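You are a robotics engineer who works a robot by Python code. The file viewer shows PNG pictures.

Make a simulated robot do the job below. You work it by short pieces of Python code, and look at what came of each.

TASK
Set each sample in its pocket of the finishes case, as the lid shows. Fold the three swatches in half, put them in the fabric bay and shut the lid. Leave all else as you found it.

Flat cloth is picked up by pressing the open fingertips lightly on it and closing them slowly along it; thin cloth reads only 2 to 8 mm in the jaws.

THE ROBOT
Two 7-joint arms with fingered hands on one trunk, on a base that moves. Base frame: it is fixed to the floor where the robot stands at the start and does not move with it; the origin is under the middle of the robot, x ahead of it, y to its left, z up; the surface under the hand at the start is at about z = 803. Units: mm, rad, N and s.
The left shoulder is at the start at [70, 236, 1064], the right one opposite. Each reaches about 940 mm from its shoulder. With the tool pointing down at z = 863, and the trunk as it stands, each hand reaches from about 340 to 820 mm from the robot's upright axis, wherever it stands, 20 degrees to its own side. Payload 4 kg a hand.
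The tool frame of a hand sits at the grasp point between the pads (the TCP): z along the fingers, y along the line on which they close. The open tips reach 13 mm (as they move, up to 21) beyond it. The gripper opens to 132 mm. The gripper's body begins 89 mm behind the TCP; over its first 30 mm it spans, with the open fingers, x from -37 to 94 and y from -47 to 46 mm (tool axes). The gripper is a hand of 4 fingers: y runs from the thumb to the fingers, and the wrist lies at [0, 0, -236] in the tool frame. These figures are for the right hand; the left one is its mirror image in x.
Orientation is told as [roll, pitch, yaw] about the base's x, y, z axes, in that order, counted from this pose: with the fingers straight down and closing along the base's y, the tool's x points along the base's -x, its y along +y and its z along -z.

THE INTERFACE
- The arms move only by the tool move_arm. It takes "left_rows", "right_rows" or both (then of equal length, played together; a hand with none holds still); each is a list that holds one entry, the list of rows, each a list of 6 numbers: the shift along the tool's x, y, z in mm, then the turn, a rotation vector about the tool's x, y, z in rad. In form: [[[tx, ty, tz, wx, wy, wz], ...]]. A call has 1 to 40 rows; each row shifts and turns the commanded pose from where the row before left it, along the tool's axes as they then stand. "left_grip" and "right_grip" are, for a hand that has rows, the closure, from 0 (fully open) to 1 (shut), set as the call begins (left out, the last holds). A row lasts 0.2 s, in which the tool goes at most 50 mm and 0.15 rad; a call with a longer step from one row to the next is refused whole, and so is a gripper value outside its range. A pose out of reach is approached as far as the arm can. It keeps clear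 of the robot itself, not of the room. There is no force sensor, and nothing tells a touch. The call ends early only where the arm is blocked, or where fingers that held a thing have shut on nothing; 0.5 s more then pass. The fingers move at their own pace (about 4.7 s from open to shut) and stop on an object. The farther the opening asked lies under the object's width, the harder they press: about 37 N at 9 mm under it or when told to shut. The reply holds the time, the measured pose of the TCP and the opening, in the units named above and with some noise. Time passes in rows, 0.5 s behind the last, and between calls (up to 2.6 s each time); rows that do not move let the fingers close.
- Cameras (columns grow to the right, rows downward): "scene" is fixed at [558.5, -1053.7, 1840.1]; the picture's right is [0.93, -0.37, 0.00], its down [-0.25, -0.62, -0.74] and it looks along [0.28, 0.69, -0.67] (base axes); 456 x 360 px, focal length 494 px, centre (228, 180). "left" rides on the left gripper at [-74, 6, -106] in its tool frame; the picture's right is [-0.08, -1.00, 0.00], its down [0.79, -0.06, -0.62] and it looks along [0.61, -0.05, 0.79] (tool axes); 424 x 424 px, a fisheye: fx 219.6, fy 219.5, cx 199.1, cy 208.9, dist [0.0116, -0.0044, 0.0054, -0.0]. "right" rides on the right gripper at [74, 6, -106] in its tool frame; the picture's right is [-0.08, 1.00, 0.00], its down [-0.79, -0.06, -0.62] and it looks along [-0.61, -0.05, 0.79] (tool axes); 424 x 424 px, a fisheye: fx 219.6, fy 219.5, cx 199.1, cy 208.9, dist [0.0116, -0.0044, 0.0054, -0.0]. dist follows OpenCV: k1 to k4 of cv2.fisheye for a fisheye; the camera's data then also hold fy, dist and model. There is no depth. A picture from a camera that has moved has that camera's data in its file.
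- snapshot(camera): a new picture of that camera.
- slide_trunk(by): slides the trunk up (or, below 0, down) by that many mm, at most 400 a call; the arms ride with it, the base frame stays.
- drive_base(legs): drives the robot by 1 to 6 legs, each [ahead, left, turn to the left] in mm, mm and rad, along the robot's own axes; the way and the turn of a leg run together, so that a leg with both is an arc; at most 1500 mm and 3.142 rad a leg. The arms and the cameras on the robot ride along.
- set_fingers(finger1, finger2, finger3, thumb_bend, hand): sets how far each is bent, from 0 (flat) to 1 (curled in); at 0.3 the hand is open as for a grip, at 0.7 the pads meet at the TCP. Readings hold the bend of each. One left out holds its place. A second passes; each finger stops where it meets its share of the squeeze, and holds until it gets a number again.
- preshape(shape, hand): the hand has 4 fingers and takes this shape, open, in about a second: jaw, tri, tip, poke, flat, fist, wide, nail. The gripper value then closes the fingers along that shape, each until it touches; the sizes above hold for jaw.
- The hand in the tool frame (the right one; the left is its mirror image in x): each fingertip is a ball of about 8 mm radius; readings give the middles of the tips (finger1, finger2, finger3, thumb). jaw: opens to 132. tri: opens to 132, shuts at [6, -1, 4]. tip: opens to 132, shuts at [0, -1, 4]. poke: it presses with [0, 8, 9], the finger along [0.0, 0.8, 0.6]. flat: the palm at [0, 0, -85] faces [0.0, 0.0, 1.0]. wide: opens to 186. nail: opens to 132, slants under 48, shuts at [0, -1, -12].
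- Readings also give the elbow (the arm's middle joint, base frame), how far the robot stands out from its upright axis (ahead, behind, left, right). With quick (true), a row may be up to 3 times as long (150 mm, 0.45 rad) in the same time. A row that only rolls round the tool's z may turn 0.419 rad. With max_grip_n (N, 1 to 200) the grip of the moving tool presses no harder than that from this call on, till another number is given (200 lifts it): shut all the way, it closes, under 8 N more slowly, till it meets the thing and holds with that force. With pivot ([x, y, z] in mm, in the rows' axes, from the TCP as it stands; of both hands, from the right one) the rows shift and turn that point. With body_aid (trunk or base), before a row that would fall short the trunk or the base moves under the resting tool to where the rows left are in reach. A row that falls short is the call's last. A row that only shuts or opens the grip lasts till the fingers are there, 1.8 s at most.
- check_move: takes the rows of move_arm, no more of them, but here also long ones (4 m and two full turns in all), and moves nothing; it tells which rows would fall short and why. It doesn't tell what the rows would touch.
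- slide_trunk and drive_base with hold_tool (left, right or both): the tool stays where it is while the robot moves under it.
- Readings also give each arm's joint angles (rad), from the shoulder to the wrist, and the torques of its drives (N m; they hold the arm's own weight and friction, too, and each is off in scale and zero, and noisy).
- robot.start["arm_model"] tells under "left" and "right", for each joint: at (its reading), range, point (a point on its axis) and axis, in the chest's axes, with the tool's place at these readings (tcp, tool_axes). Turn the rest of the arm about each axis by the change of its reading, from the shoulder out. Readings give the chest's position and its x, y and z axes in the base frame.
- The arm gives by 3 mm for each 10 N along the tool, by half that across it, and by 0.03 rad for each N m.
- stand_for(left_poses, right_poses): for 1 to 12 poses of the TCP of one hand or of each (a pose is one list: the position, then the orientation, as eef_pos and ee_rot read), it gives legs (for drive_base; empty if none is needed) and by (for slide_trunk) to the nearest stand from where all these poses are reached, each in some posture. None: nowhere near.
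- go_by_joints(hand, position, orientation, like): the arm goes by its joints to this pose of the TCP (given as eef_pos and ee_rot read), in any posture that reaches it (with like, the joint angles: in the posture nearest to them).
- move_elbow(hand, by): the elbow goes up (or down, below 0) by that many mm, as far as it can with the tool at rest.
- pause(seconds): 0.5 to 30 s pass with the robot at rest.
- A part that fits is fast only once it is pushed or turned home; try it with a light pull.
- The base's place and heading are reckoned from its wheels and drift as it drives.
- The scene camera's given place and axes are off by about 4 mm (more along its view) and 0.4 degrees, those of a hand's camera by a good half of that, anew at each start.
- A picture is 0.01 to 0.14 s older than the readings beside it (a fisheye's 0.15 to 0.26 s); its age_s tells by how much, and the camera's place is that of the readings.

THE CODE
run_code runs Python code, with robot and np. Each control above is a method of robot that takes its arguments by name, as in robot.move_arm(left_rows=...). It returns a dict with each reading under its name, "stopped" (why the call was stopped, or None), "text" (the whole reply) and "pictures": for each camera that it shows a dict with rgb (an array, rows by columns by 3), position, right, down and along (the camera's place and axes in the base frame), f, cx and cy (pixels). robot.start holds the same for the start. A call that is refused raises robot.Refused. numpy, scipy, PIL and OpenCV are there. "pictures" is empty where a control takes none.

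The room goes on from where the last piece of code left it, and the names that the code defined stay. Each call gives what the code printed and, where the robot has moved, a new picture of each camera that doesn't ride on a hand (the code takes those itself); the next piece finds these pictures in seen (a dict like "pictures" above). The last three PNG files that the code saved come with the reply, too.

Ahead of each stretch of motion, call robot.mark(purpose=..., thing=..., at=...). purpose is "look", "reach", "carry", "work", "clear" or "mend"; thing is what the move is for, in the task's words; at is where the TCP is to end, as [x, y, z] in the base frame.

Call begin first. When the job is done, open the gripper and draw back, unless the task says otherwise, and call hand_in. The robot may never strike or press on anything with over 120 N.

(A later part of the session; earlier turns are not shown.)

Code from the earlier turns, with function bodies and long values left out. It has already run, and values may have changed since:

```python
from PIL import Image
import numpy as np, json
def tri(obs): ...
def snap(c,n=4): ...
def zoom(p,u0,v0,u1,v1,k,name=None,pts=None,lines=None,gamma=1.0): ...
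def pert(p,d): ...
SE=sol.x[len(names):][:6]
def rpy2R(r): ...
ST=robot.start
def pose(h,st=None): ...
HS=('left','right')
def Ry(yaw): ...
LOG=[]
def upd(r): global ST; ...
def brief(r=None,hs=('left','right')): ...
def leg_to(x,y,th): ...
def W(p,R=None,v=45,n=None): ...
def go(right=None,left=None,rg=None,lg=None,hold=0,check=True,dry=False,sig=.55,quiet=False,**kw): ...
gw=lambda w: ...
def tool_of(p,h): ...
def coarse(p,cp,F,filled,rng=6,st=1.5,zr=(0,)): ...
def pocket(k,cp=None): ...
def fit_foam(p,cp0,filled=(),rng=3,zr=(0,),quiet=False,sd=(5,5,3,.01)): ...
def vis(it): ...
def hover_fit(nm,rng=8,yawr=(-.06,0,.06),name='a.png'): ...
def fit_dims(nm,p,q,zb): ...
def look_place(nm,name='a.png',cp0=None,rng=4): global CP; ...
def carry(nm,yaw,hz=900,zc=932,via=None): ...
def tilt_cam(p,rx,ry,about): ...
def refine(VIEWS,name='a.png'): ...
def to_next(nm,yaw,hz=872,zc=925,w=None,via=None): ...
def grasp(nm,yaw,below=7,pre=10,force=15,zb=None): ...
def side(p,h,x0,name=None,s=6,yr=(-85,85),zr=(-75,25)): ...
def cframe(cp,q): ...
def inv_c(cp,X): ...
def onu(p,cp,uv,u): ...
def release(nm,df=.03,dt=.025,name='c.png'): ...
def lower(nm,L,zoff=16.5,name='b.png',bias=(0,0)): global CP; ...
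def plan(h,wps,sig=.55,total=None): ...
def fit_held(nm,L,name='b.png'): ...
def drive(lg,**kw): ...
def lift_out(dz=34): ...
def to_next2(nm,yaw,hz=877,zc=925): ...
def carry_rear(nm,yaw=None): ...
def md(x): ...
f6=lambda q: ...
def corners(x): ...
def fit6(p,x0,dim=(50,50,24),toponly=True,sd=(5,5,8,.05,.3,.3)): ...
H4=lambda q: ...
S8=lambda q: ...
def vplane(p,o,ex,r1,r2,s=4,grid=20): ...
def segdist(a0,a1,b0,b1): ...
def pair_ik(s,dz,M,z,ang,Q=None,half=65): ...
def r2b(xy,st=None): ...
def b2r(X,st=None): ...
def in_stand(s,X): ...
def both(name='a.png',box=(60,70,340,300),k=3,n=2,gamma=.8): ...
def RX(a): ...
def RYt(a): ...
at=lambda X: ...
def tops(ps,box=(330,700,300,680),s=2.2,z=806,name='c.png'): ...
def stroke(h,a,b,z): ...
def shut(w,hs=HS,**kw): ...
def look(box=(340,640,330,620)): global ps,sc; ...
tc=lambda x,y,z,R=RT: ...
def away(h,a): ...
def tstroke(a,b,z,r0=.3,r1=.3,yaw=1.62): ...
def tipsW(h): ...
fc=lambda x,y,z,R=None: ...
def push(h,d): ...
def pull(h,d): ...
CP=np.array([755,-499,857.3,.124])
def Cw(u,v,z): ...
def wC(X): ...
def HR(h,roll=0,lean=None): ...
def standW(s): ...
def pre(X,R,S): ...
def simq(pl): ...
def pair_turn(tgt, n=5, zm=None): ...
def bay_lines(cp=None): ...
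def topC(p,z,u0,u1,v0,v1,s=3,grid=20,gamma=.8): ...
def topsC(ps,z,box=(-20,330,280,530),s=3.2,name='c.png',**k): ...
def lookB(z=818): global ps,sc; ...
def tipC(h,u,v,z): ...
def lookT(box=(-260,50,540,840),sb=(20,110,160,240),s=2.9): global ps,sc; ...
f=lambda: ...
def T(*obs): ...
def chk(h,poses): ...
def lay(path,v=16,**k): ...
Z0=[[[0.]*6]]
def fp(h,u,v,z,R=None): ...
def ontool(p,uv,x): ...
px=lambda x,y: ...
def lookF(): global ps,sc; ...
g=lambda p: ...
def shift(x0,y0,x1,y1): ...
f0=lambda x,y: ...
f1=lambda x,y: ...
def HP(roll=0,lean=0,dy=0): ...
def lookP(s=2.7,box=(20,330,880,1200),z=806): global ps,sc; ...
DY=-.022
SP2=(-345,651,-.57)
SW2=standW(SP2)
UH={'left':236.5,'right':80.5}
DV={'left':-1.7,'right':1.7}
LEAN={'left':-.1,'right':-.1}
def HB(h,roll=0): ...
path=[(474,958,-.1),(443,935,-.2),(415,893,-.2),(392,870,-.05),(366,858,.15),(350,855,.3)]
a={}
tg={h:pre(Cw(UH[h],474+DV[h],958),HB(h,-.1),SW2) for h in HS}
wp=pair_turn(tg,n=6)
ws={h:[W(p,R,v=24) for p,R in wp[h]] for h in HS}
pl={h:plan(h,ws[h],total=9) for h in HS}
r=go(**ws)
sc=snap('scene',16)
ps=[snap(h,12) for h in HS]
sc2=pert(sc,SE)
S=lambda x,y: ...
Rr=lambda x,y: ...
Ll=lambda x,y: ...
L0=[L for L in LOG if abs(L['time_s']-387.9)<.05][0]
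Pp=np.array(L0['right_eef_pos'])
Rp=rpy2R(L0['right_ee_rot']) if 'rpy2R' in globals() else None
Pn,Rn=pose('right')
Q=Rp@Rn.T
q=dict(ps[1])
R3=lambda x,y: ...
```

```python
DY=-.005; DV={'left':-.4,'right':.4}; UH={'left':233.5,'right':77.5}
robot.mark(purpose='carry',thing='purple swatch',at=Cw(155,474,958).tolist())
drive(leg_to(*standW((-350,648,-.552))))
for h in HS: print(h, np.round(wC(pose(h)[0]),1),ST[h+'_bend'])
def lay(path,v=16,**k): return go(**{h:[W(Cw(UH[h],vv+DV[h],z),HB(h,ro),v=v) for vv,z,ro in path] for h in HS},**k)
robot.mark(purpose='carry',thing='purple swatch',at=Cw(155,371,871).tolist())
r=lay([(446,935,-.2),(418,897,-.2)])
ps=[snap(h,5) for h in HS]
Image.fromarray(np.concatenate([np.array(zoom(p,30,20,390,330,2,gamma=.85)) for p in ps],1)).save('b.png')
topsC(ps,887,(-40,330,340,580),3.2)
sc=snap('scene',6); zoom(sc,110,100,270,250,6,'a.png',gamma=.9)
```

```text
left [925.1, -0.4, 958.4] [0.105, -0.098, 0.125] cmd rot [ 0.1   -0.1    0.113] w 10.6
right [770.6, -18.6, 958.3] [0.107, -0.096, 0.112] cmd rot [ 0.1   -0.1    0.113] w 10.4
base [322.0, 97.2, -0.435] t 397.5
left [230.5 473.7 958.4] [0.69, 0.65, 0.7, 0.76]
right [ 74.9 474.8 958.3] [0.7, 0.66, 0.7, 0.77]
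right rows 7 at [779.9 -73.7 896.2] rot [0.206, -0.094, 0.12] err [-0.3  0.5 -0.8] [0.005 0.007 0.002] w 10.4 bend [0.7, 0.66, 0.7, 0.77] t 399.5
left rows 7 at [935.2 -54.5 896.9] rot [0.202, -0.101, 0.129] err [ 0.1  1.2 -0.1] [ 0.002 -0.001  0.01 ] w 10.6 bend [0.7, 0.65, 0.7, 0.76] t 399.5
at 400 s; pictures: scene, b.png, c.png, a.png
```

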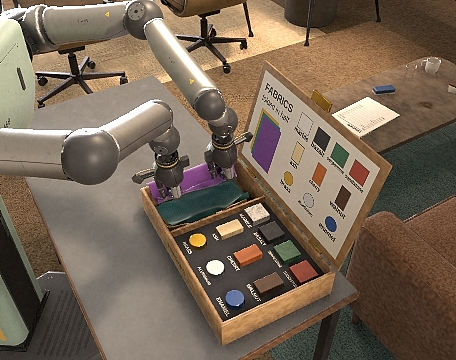

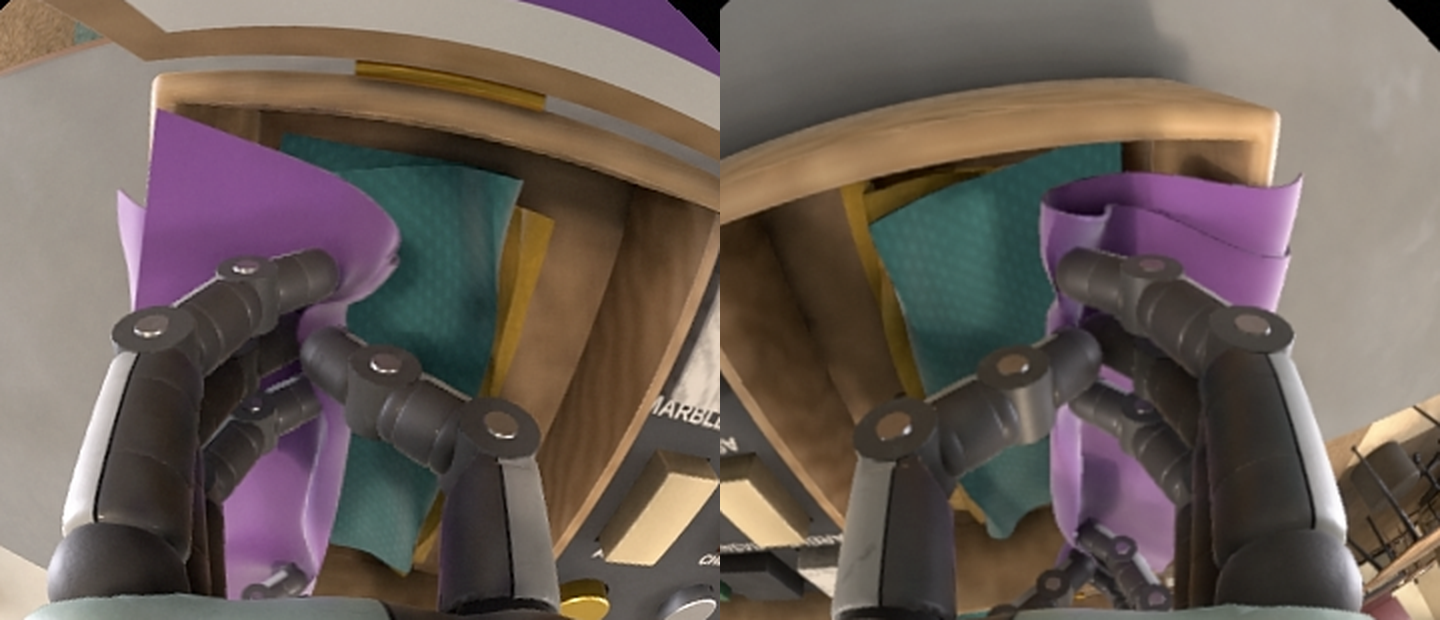

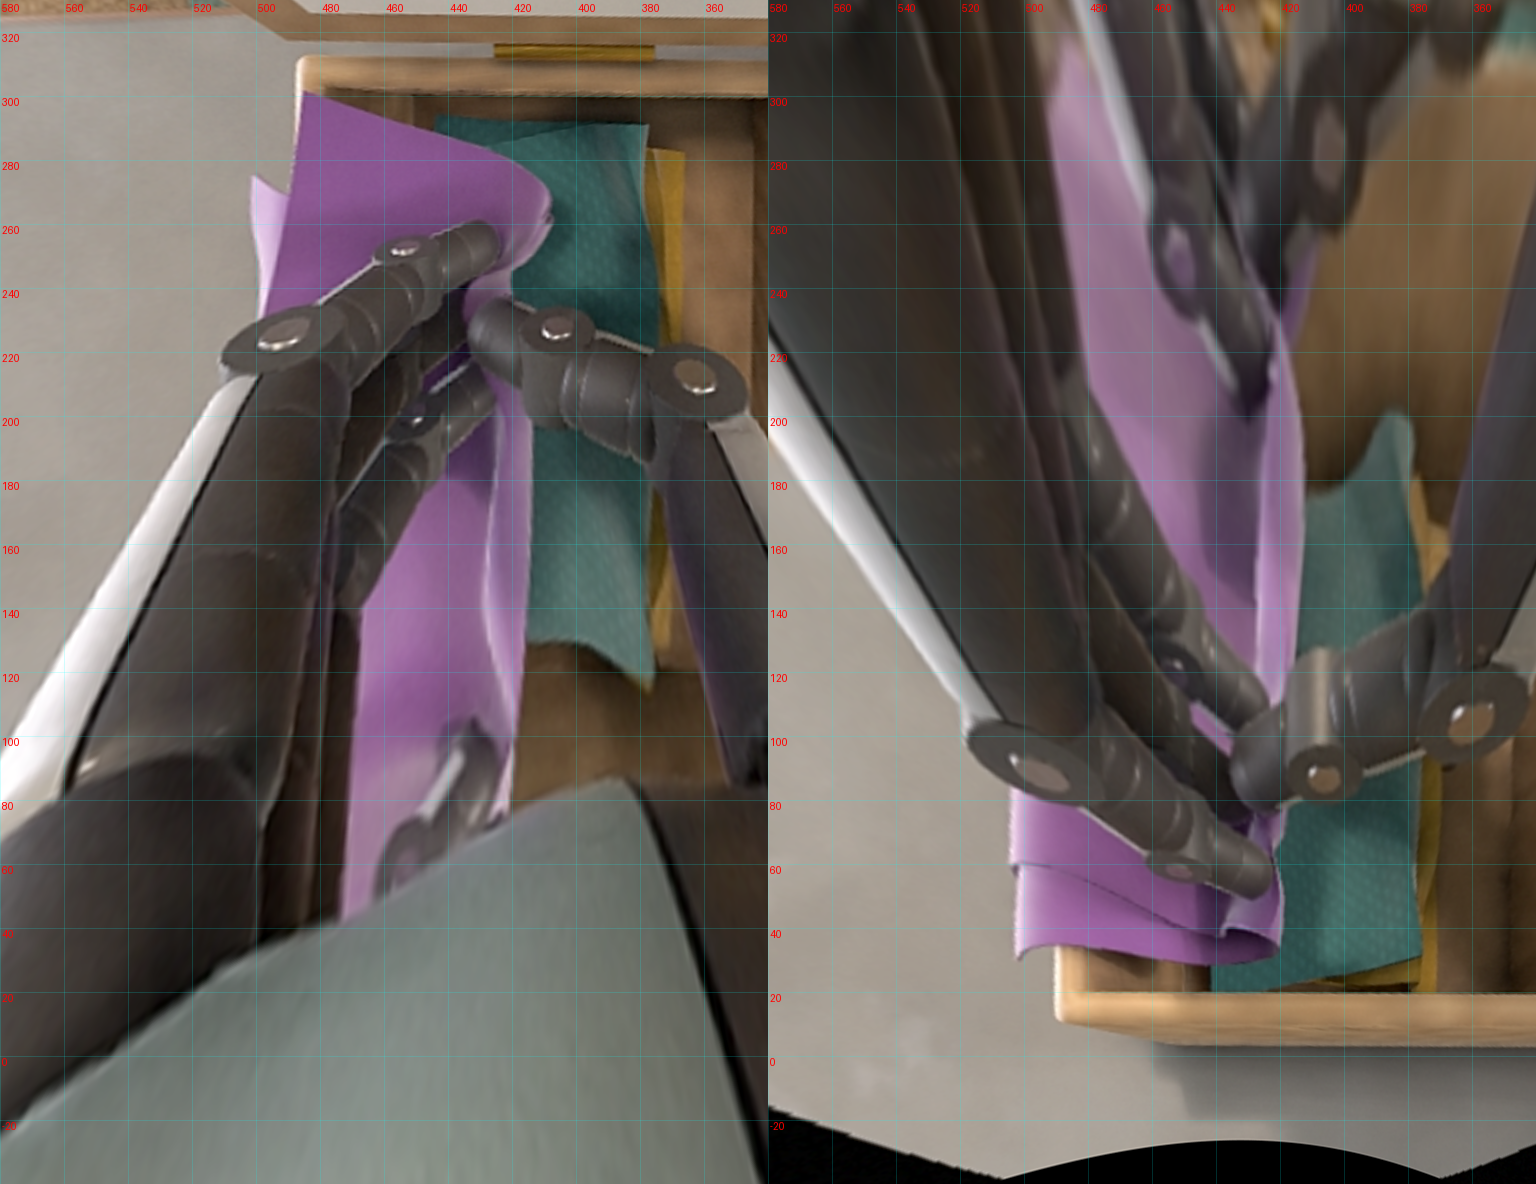

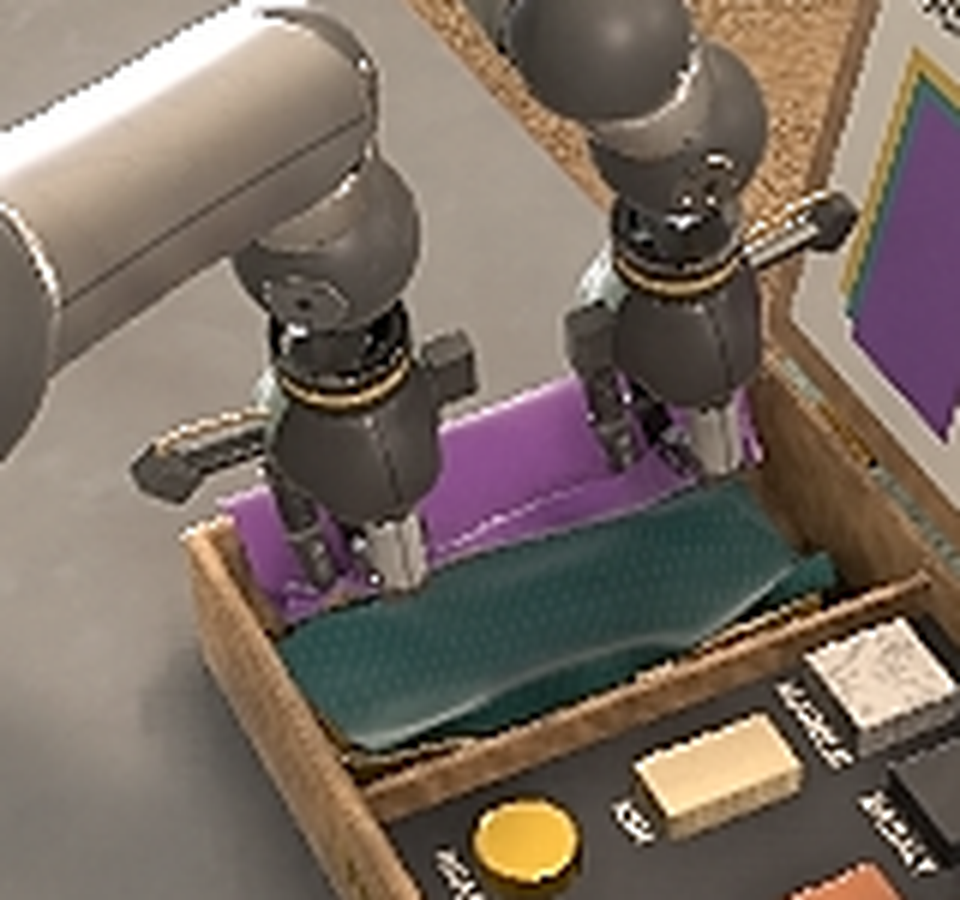

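```python
UH={'left':228.5,'right':72.5}
robot.mark(purpose='carry',thing='purple swatch',at=Cw(150,368,869).tolist())
r=lay([(398,881,-.05),(380,872,.12),(368,869,.3)],v=14)
lookB(828)
```

```text
right rows 6 at [ 780.8 -123.6  867.8] rot [-0.293, -0.098, 0.121] err [-0.6  0.9 -1.2] [0.007 0.003 0.003] w 10.4 bend [0.7, 0.66, 0.7, 0.77] t 401.6
left rows 6 at [ 937.2 -104.6  868.5] rot [-0.3, -0.094, 0.133] err [ 0.9  1.4 -0.5] [-0.001  0.006  0.014] w 10.6 bend [0.7, 0.65, 0.7, 0.76] t 401.6
at 402 s; pictures: scene, b.png, c.png, a.png
```

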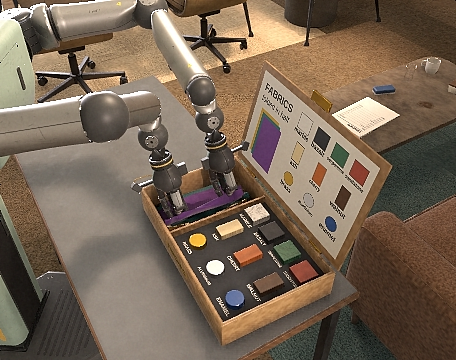

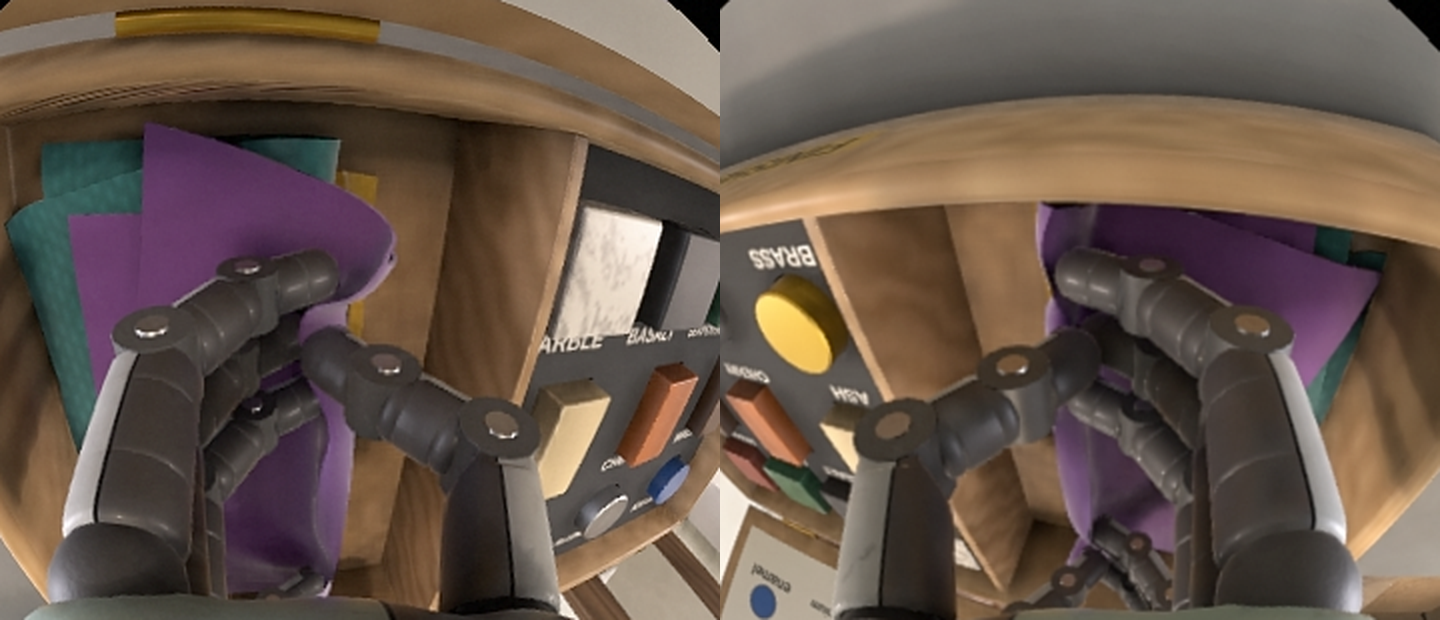

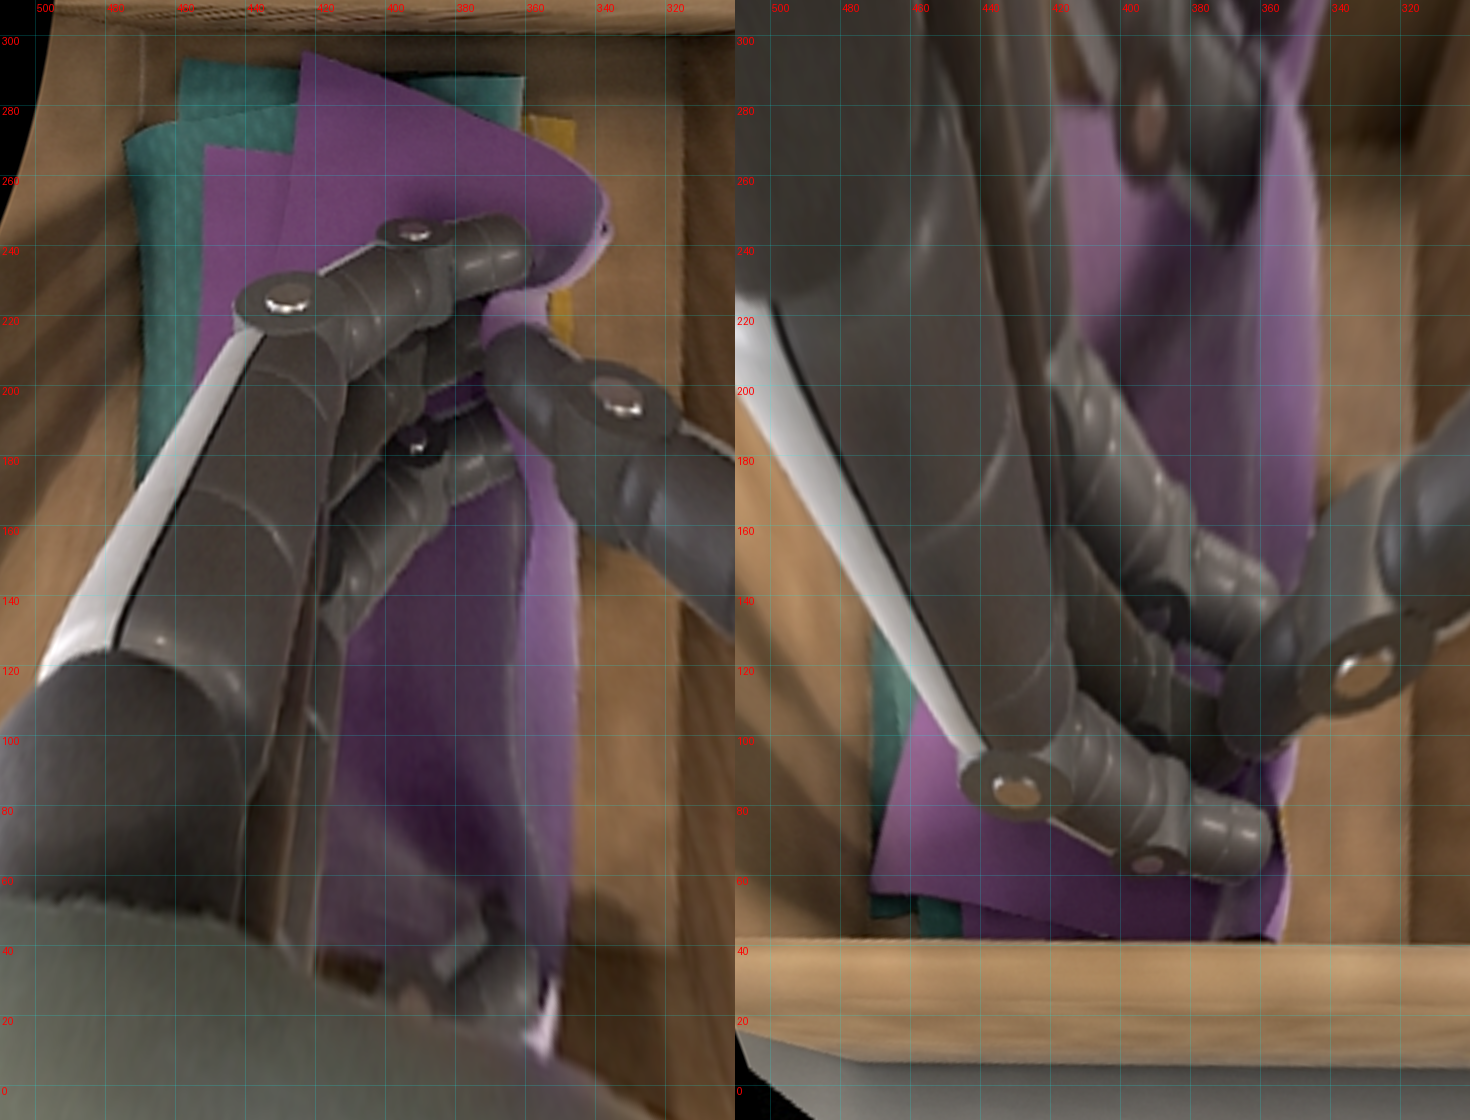

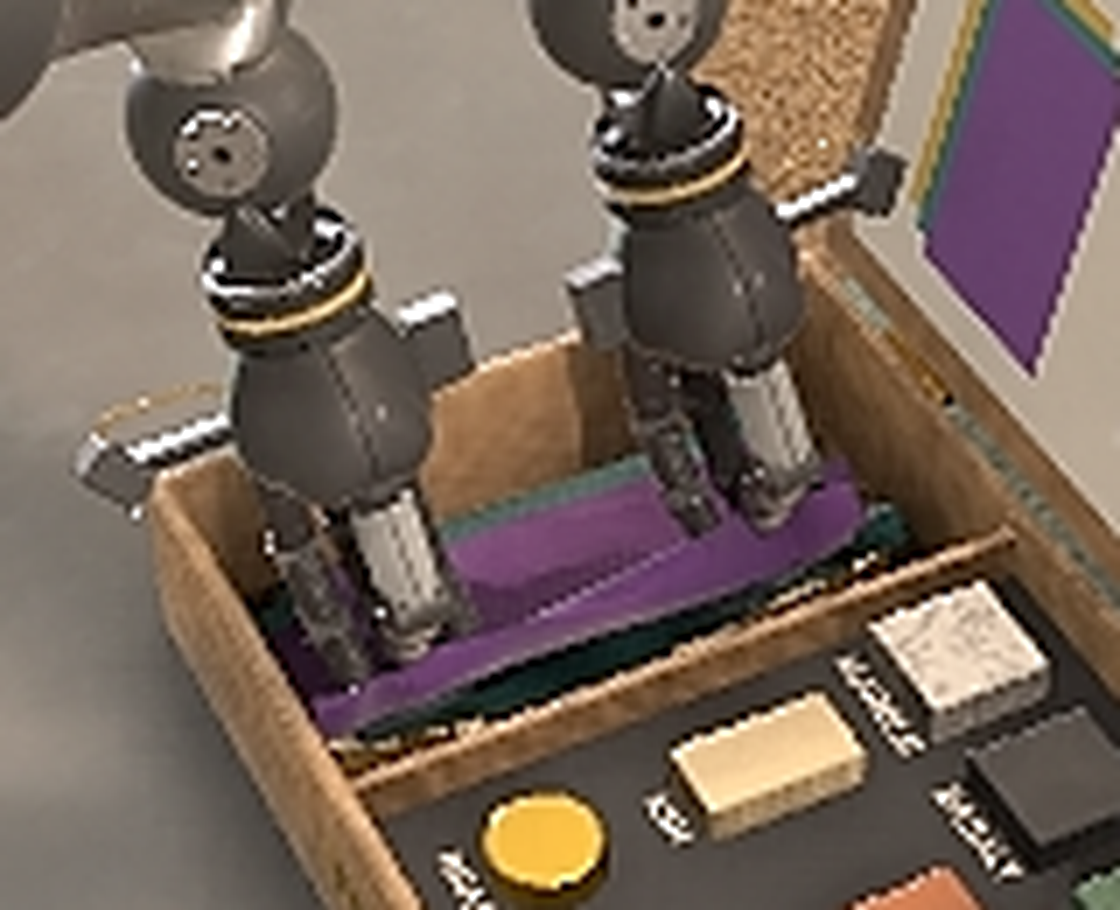

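```python
robot.mark(purpose='clear',thing='purple swatch',at=Cw(150,368,869).tolist())
r=upd(robot.move_arm(left_rows=Z0,right_rows=Z0,left_grip=gw(15),right_grip=gw(15)))
brief()
lookB(828)
```

```text
left [937.3, -105.2, 868.8] [-0.3, -0.094, 0.133] w 14.6 bend [0.65, 0.65, 0.65, 0.65] q [1.717, 0.361, -2.117, 1.477, -0.803, 0.047, -1.436]
right [781.3, -122.7, 868.2] [-0.293, -0.098, 0.121] w 15.8 bend [0.66, 0.66, 0.66, 0.65] q [1.766, -0.047, -2.094, 1.66, -1.251, -0.065, 1.148]
t 402.9 base [322.0, 97.5, -0.435] chest [330.2, 97.5, 1259.1]
at 403 s; pictures: scene, b.png, c.png, a.png
```

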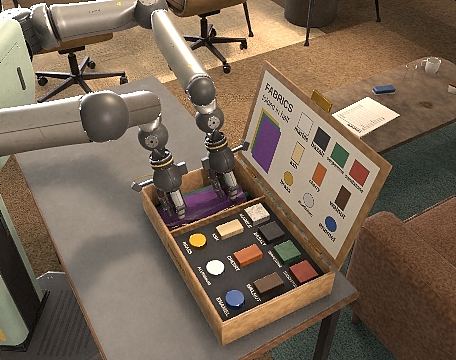

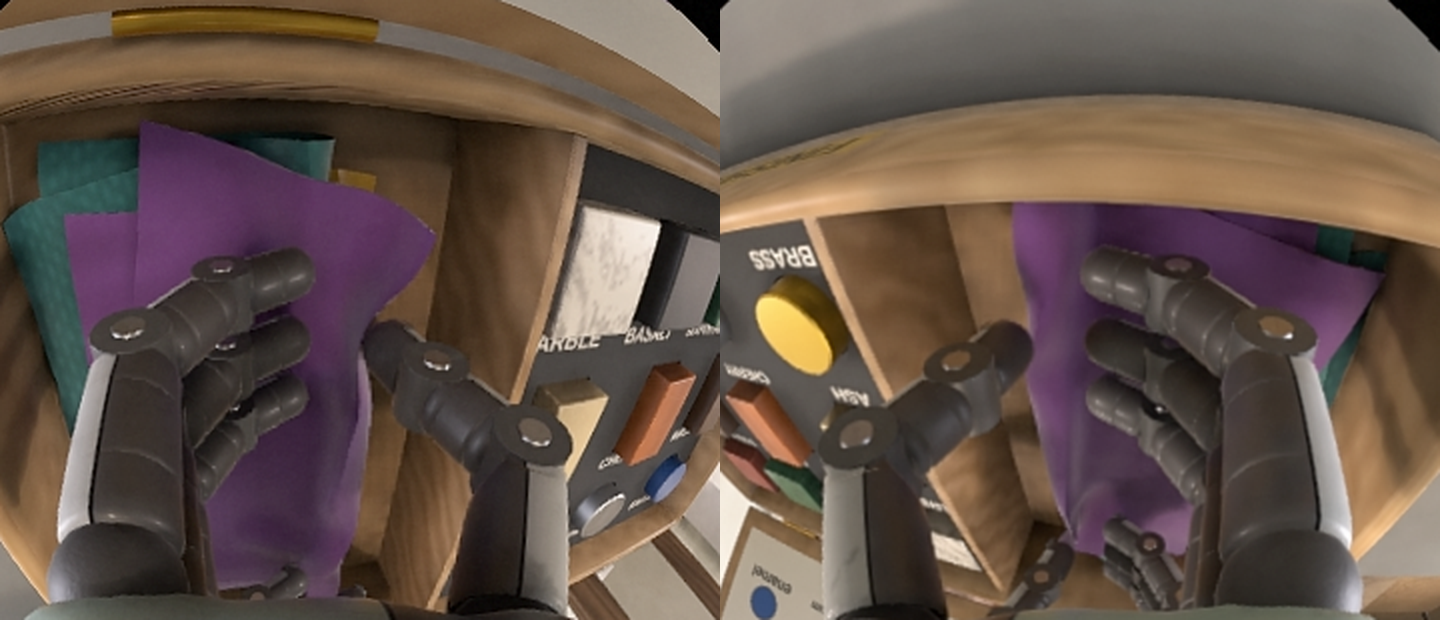

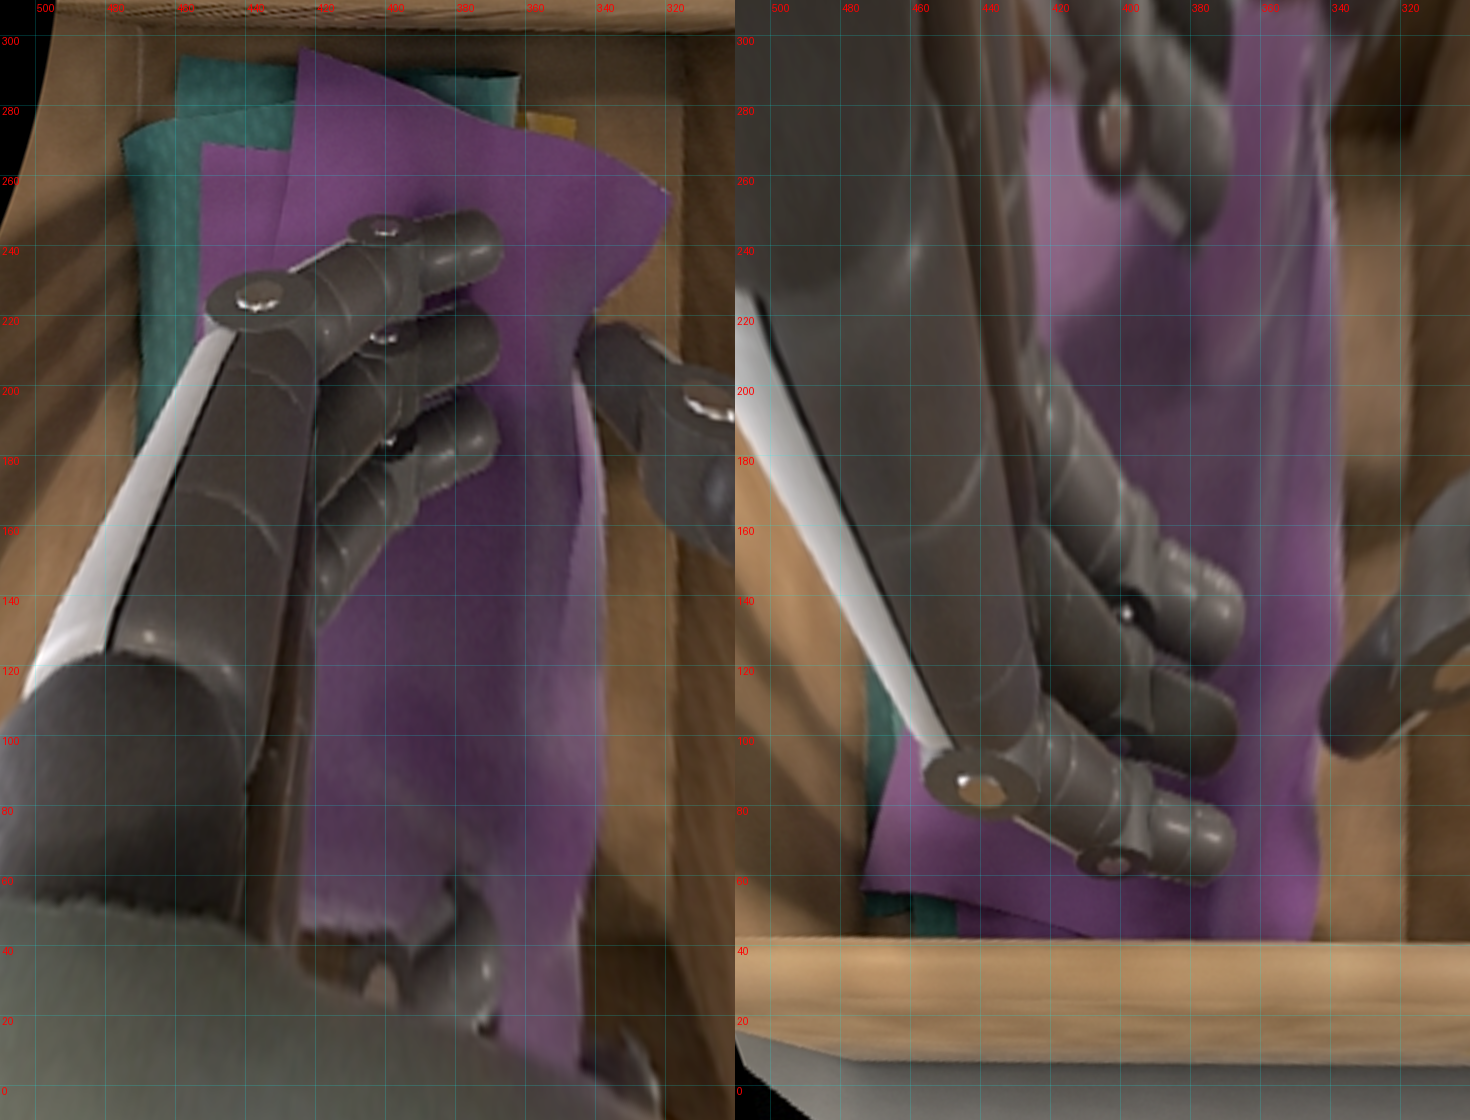

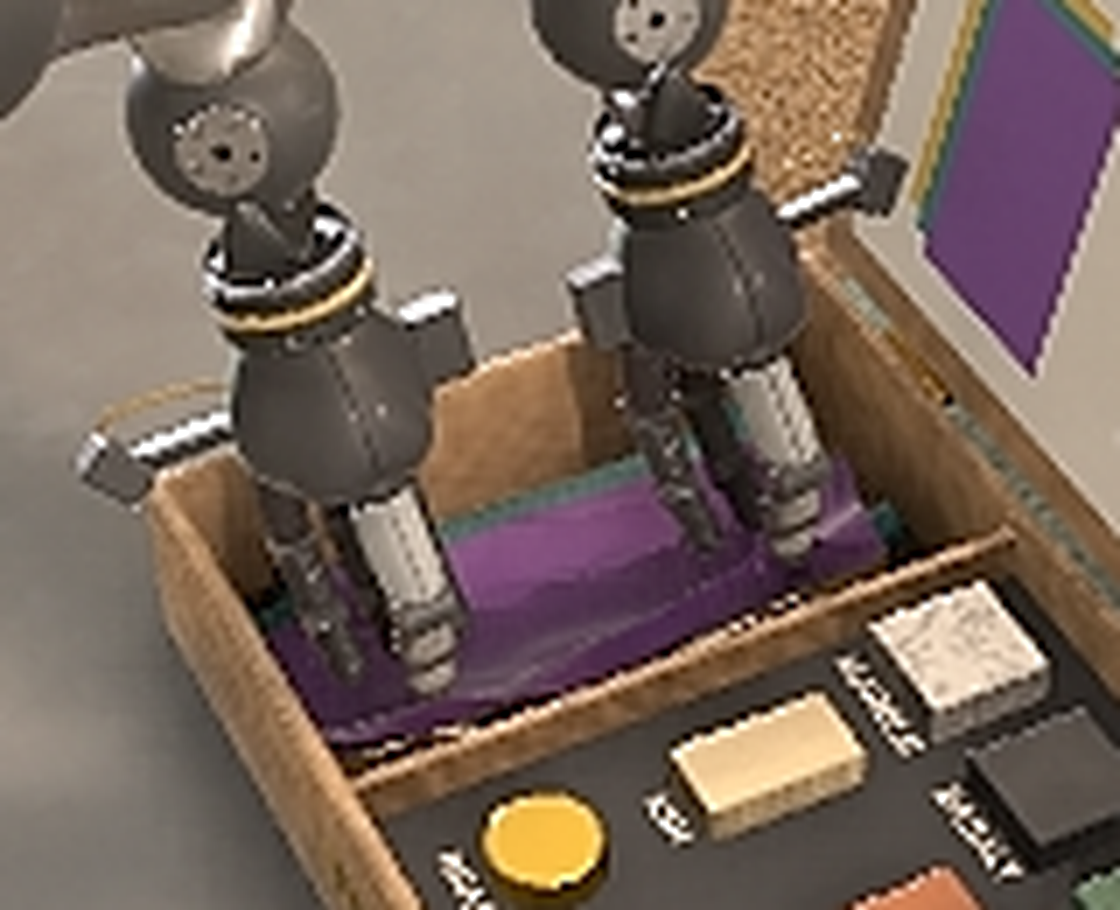

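```python
robot.mark(purpose='clear',thing='purple swatch',at=Cw(150,368,900).tolist())
r=lay([(367,900,.35)],v=30,sig=.3)
robot.mark(purpose='mend',thing='purple swatch',at=Cw(150,360,945).tolist())
for h in HS: upd(robot.set_fingers(finger1=.08,finger2=.62,finger3=.75,thumb_bend=.76,hand=h))
RP={'right':HR('right',.67,.1),'left':HR('left',.67,-.28)}
r=go(right=[W(*fp('right',34,425,905),n=5)],left=[W(*fp('left',275,420,905),n=5)],hold=3)
for h in HS: print(h,ST[h+'_bend'],ST[h+'_fingertips'][0], np.round([wC(t) for t in tipsW(h)],1)[0])
lookF()
```

```text
right rows 2 at [ 781.4 -124.5  899. ] rot [-0.344, -0.096, 0.115] err [-0.1  1.  -1. ] [ 0.005  0.005 -0.003] w 15.8 bend [0.66, 0.66, 0.66, 0.65] t 403.9
left rows 2 at [ 938.  -106.9  899.7] rot [-0.349, -0.099, 0.136] err [ 1.6  0.1 -0.3] [0.001 0.001 0.017] w 14.6 bend [0.65, 0.65, 0.65, 0.65] t 403.9
right rows 10 at [ 774.  -146.7  952.9] rot [-0.651, 0.099, 0.128] err [ 0.4  1.9 -3.4] [0.019 0.001 0.002] w 84.4 bend [0.07, 0.62, 0.75, 0.76] t 409.7
left rows 10 at [ 950.9 -130.3  950.6] rot [-0.665, -0.281, 0.141] err [ 1.8  1.5 -0.2] [ 0.005 -0.     0.018] w 83.0 bend [0.09, 0.62, 0.75, 0.76] t 409.7
left [0.09, 0.62, 0.75, 0.76] [-22.6, 95.6, -6.8] [275.3 421.7 905.3]
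right [0.07, 0.62, 0.75, 0.76] [23.4, 97.0, -6.6] [ 33.5 428.2 901.9]
at 410 s; pictures: scene, b.png, c.png, a.png
```

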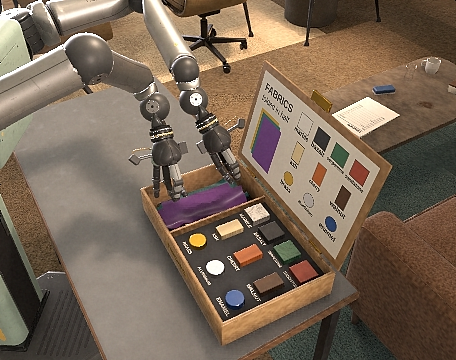

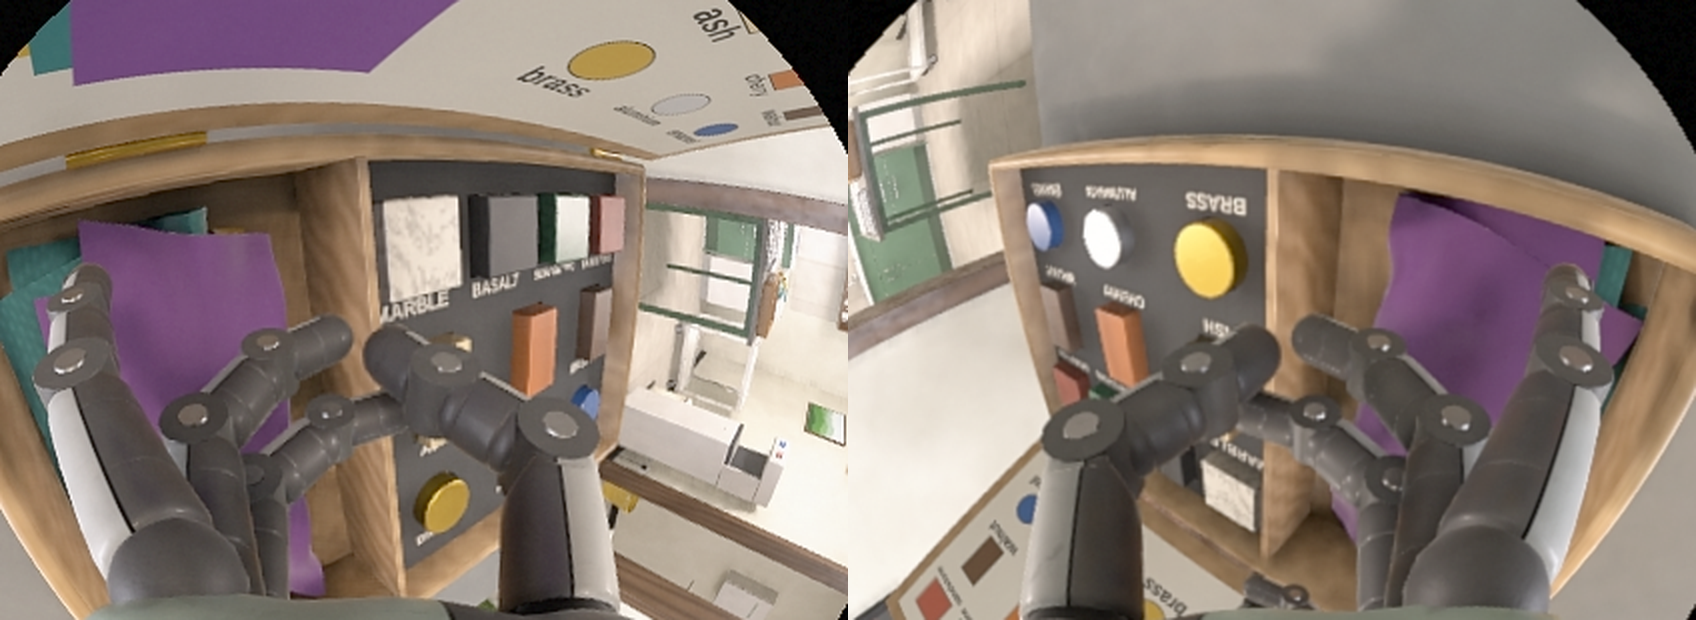

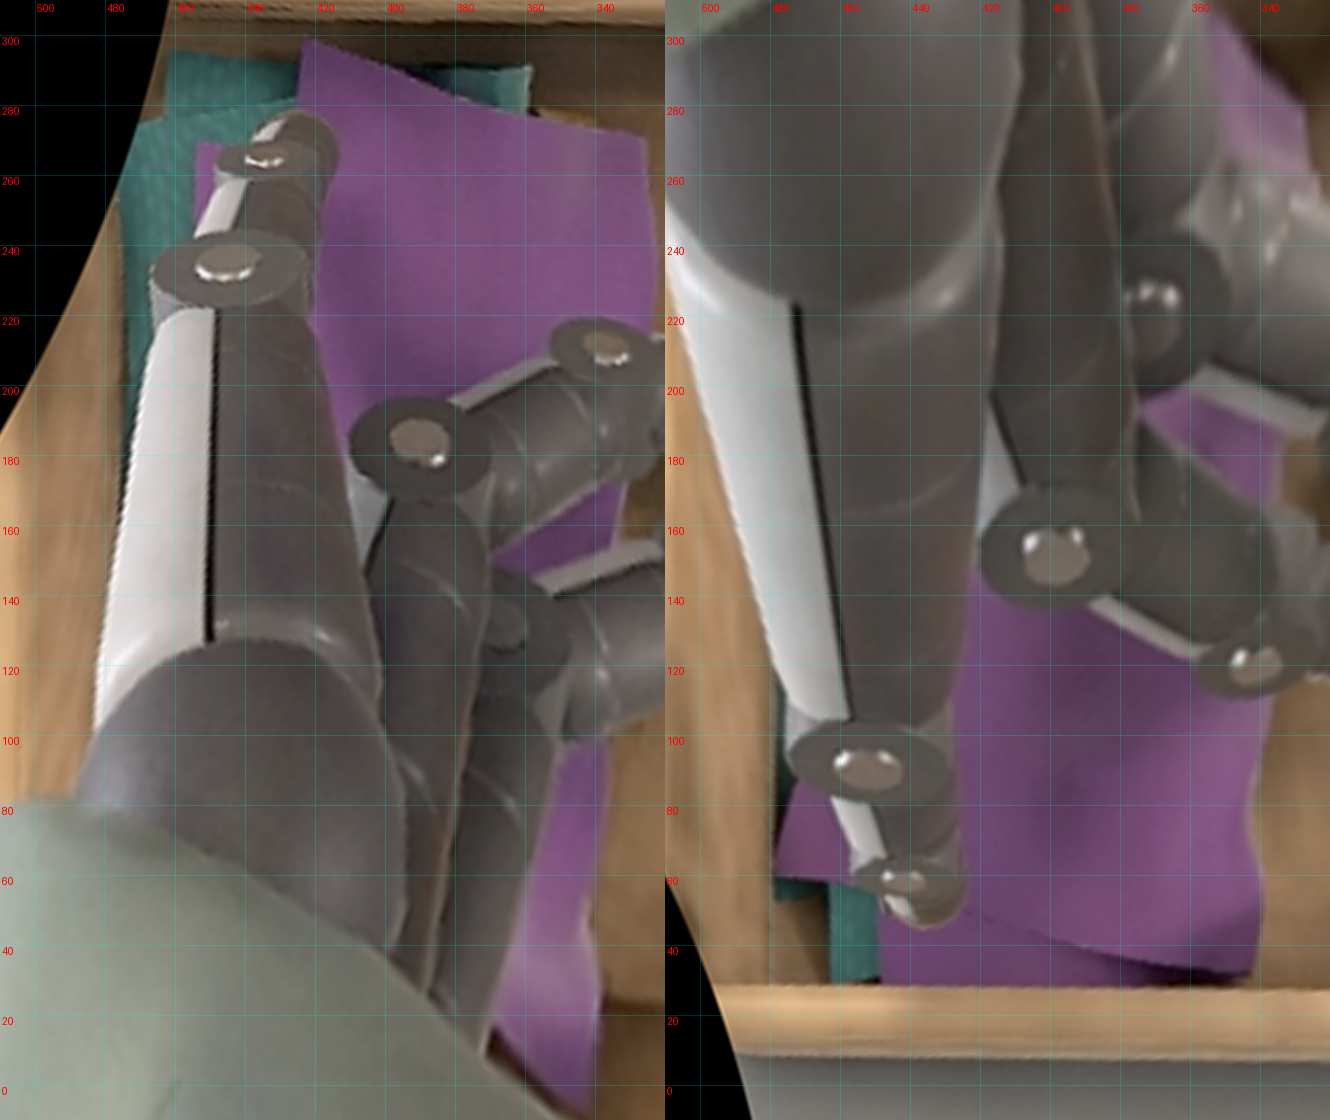

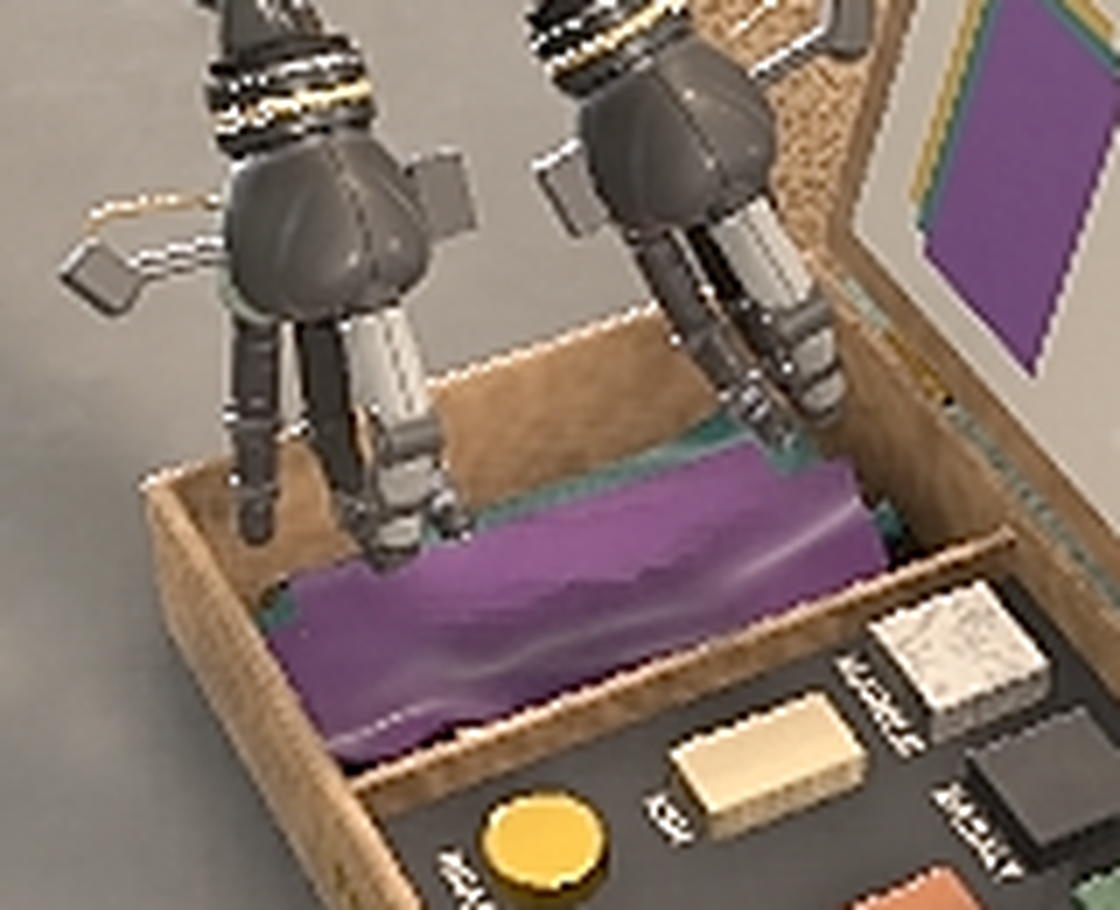

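```python
brief()
for h in HS: print(h,np.round(robot.start['arm_model'][h]['range'],2).tolist())
TF={'right':np.array(ST['right_fingertips'][0]),'left':np.array(ST['left_fingertips'][0])}
RP={'right':HR('right',.64,.1),'left':HR('left',.78,-.28)}
def stroke(h,a,b,z,up):
    d=np.array(b)-a
    return [W(*fp(h,a[0]+d[0]*.15,a[1],868),n=2),W(*fp(h,*a,838),n=1.6),W(*fp(h,*a,z),n=2.2),W(*fp(h,*a,z),n=.7),W(*fp(h,*b,z),n=4.5),W(*fp(h,*b,z+2),n=.8),W(*fp(h,b[0],b[1]-4,852),n=1.4),W(*fp(h,*up),n=2)]
SR=stroke('right',(32,440),(49.5,467),822.3,(48,425,912)); SL=stroke('left',(290.5,415),(275,446),821.7,(262,415,912))
go(right=SR,left=SL,sig=.35,dry=True)
pl={'right':plan('right',SR,.35,17),'left':plan('left',SL,.35,17)}
for o in simq(pl)[::2]: print(round(o[0]),round(o[1],1),np.round(o[2]['left'],2),np.round(o[2]['right'],2))
ps=[snap(h,12) for h in HS]
Image.fromarray(np.concatenate([np.array(topC(ps[0],822,240,320,390,490,8,gamma=.65)),np.array(topC(ps[1],822,5,85,400,500,8,gamma=.6))],1)).save('c.png')
```

```text
left [950.9, -130.3, 950.6] [-0.665, -0.281, 0.141] w 83.0 bend [0.09, 0.62, 0.75, 0.76] q [1.768, 0.588, -2.07, 1.763, -0.524, -0.248, -1.567]
right [774.0, -146.7, 952.9] [-0.651, 0.099, 0.128] w 84.4 bend [0.07, 0.62, 0.75, 0.76] q [1.997, -0.374, -2.248, 1.517, -1.438, 0.3, 1.087]
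t 409.7 base [322.0, 97.5, -0.435] chest [330.2, 98.2, 1258.2]
left [[-1.15, 2.97], [-0.4, 2.57], [-2.57, 2.57], [0.03, 2.51], [-1.47, 1.47], [-2.01, 2.01], [-3.0, 3.0]]
right [[-1.15, 2.97], [-0.4, 2.57], [-2.57, 2.57], [0.03, 2.51], [-1.47, 1.47], [-2.01, 2.01], [-3.0, 3.0]]
rows 17 check: {'right hand would fall short': 'row 10, 12 (row 10: joint 2, 5 at its end (1 is at the shoulder); short by 8.0 mm and 0.0 rad; another posture of the arm reaches the last pose; with body_aid the robot looks for a place from which the rows are in reach)'}
114 3.5 [ 1.73  0.6  -2.08  1.74 -0.45 -0.23 -1.63] [ 1.97 -0.37 -2.26  1.51 -1.44  0.28  1.09]
129 5.7 [ 1.64  0.64 -2.11  1.7  -0.28 -0.22 -1.75] [ 1.87 -0.37 -2.26  1.46 -1.44  0.21  1.1 ]
133 6.9 [ 1.59  0.62 -2.12  1.65 -0.23 -0.22 -1.78] [ 1.8  -0.37 -2.28  1.43 -1.44  0.16  1.1 ]
134 7.6 [ 1.57  0.61 -2.13  1.64 -0.21 -0.23 -1.8 ] [ 1.77 -0.37 -2.28  1.41 -1.44  0.14  1.1 ]
128 13.8 [ 1.57  0.64 -2.14  1.68 -0.2  -0.24 -1.81] [ 1.77 -0.37 -2.27  1.4  -1.44  0.13  1.09]
122 21.3 [ 1.58  0.67 -2.15  1.73 -0.19 -0.26 -1.82] [ 1.76 -0.37 -2.25  1.39 -1.44  0.13  1.09]
119 25.0 [ 1.59  0.7  -2.15  1.76 -0.2  -0.27 -1.82] [ 1.77 -0.37 -2.24  1.39 -1.44  0.13  1.08]
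109 16.2 [ 1.67  0.7  -2.12  1.81 -0.29 -0.27 -1.75] [ 1.88 -0.37 -2.23  1.43 -1.44  0.22  1.07]
88 0.4 [ 1.75  0.66 -2.07  1.84 -0.39 -0.27 -1.65] [ 2.   -0.37 -2.26  1.45 -1.44  0.32  1.02]
at 410 s; pictures: scene, c.png
```

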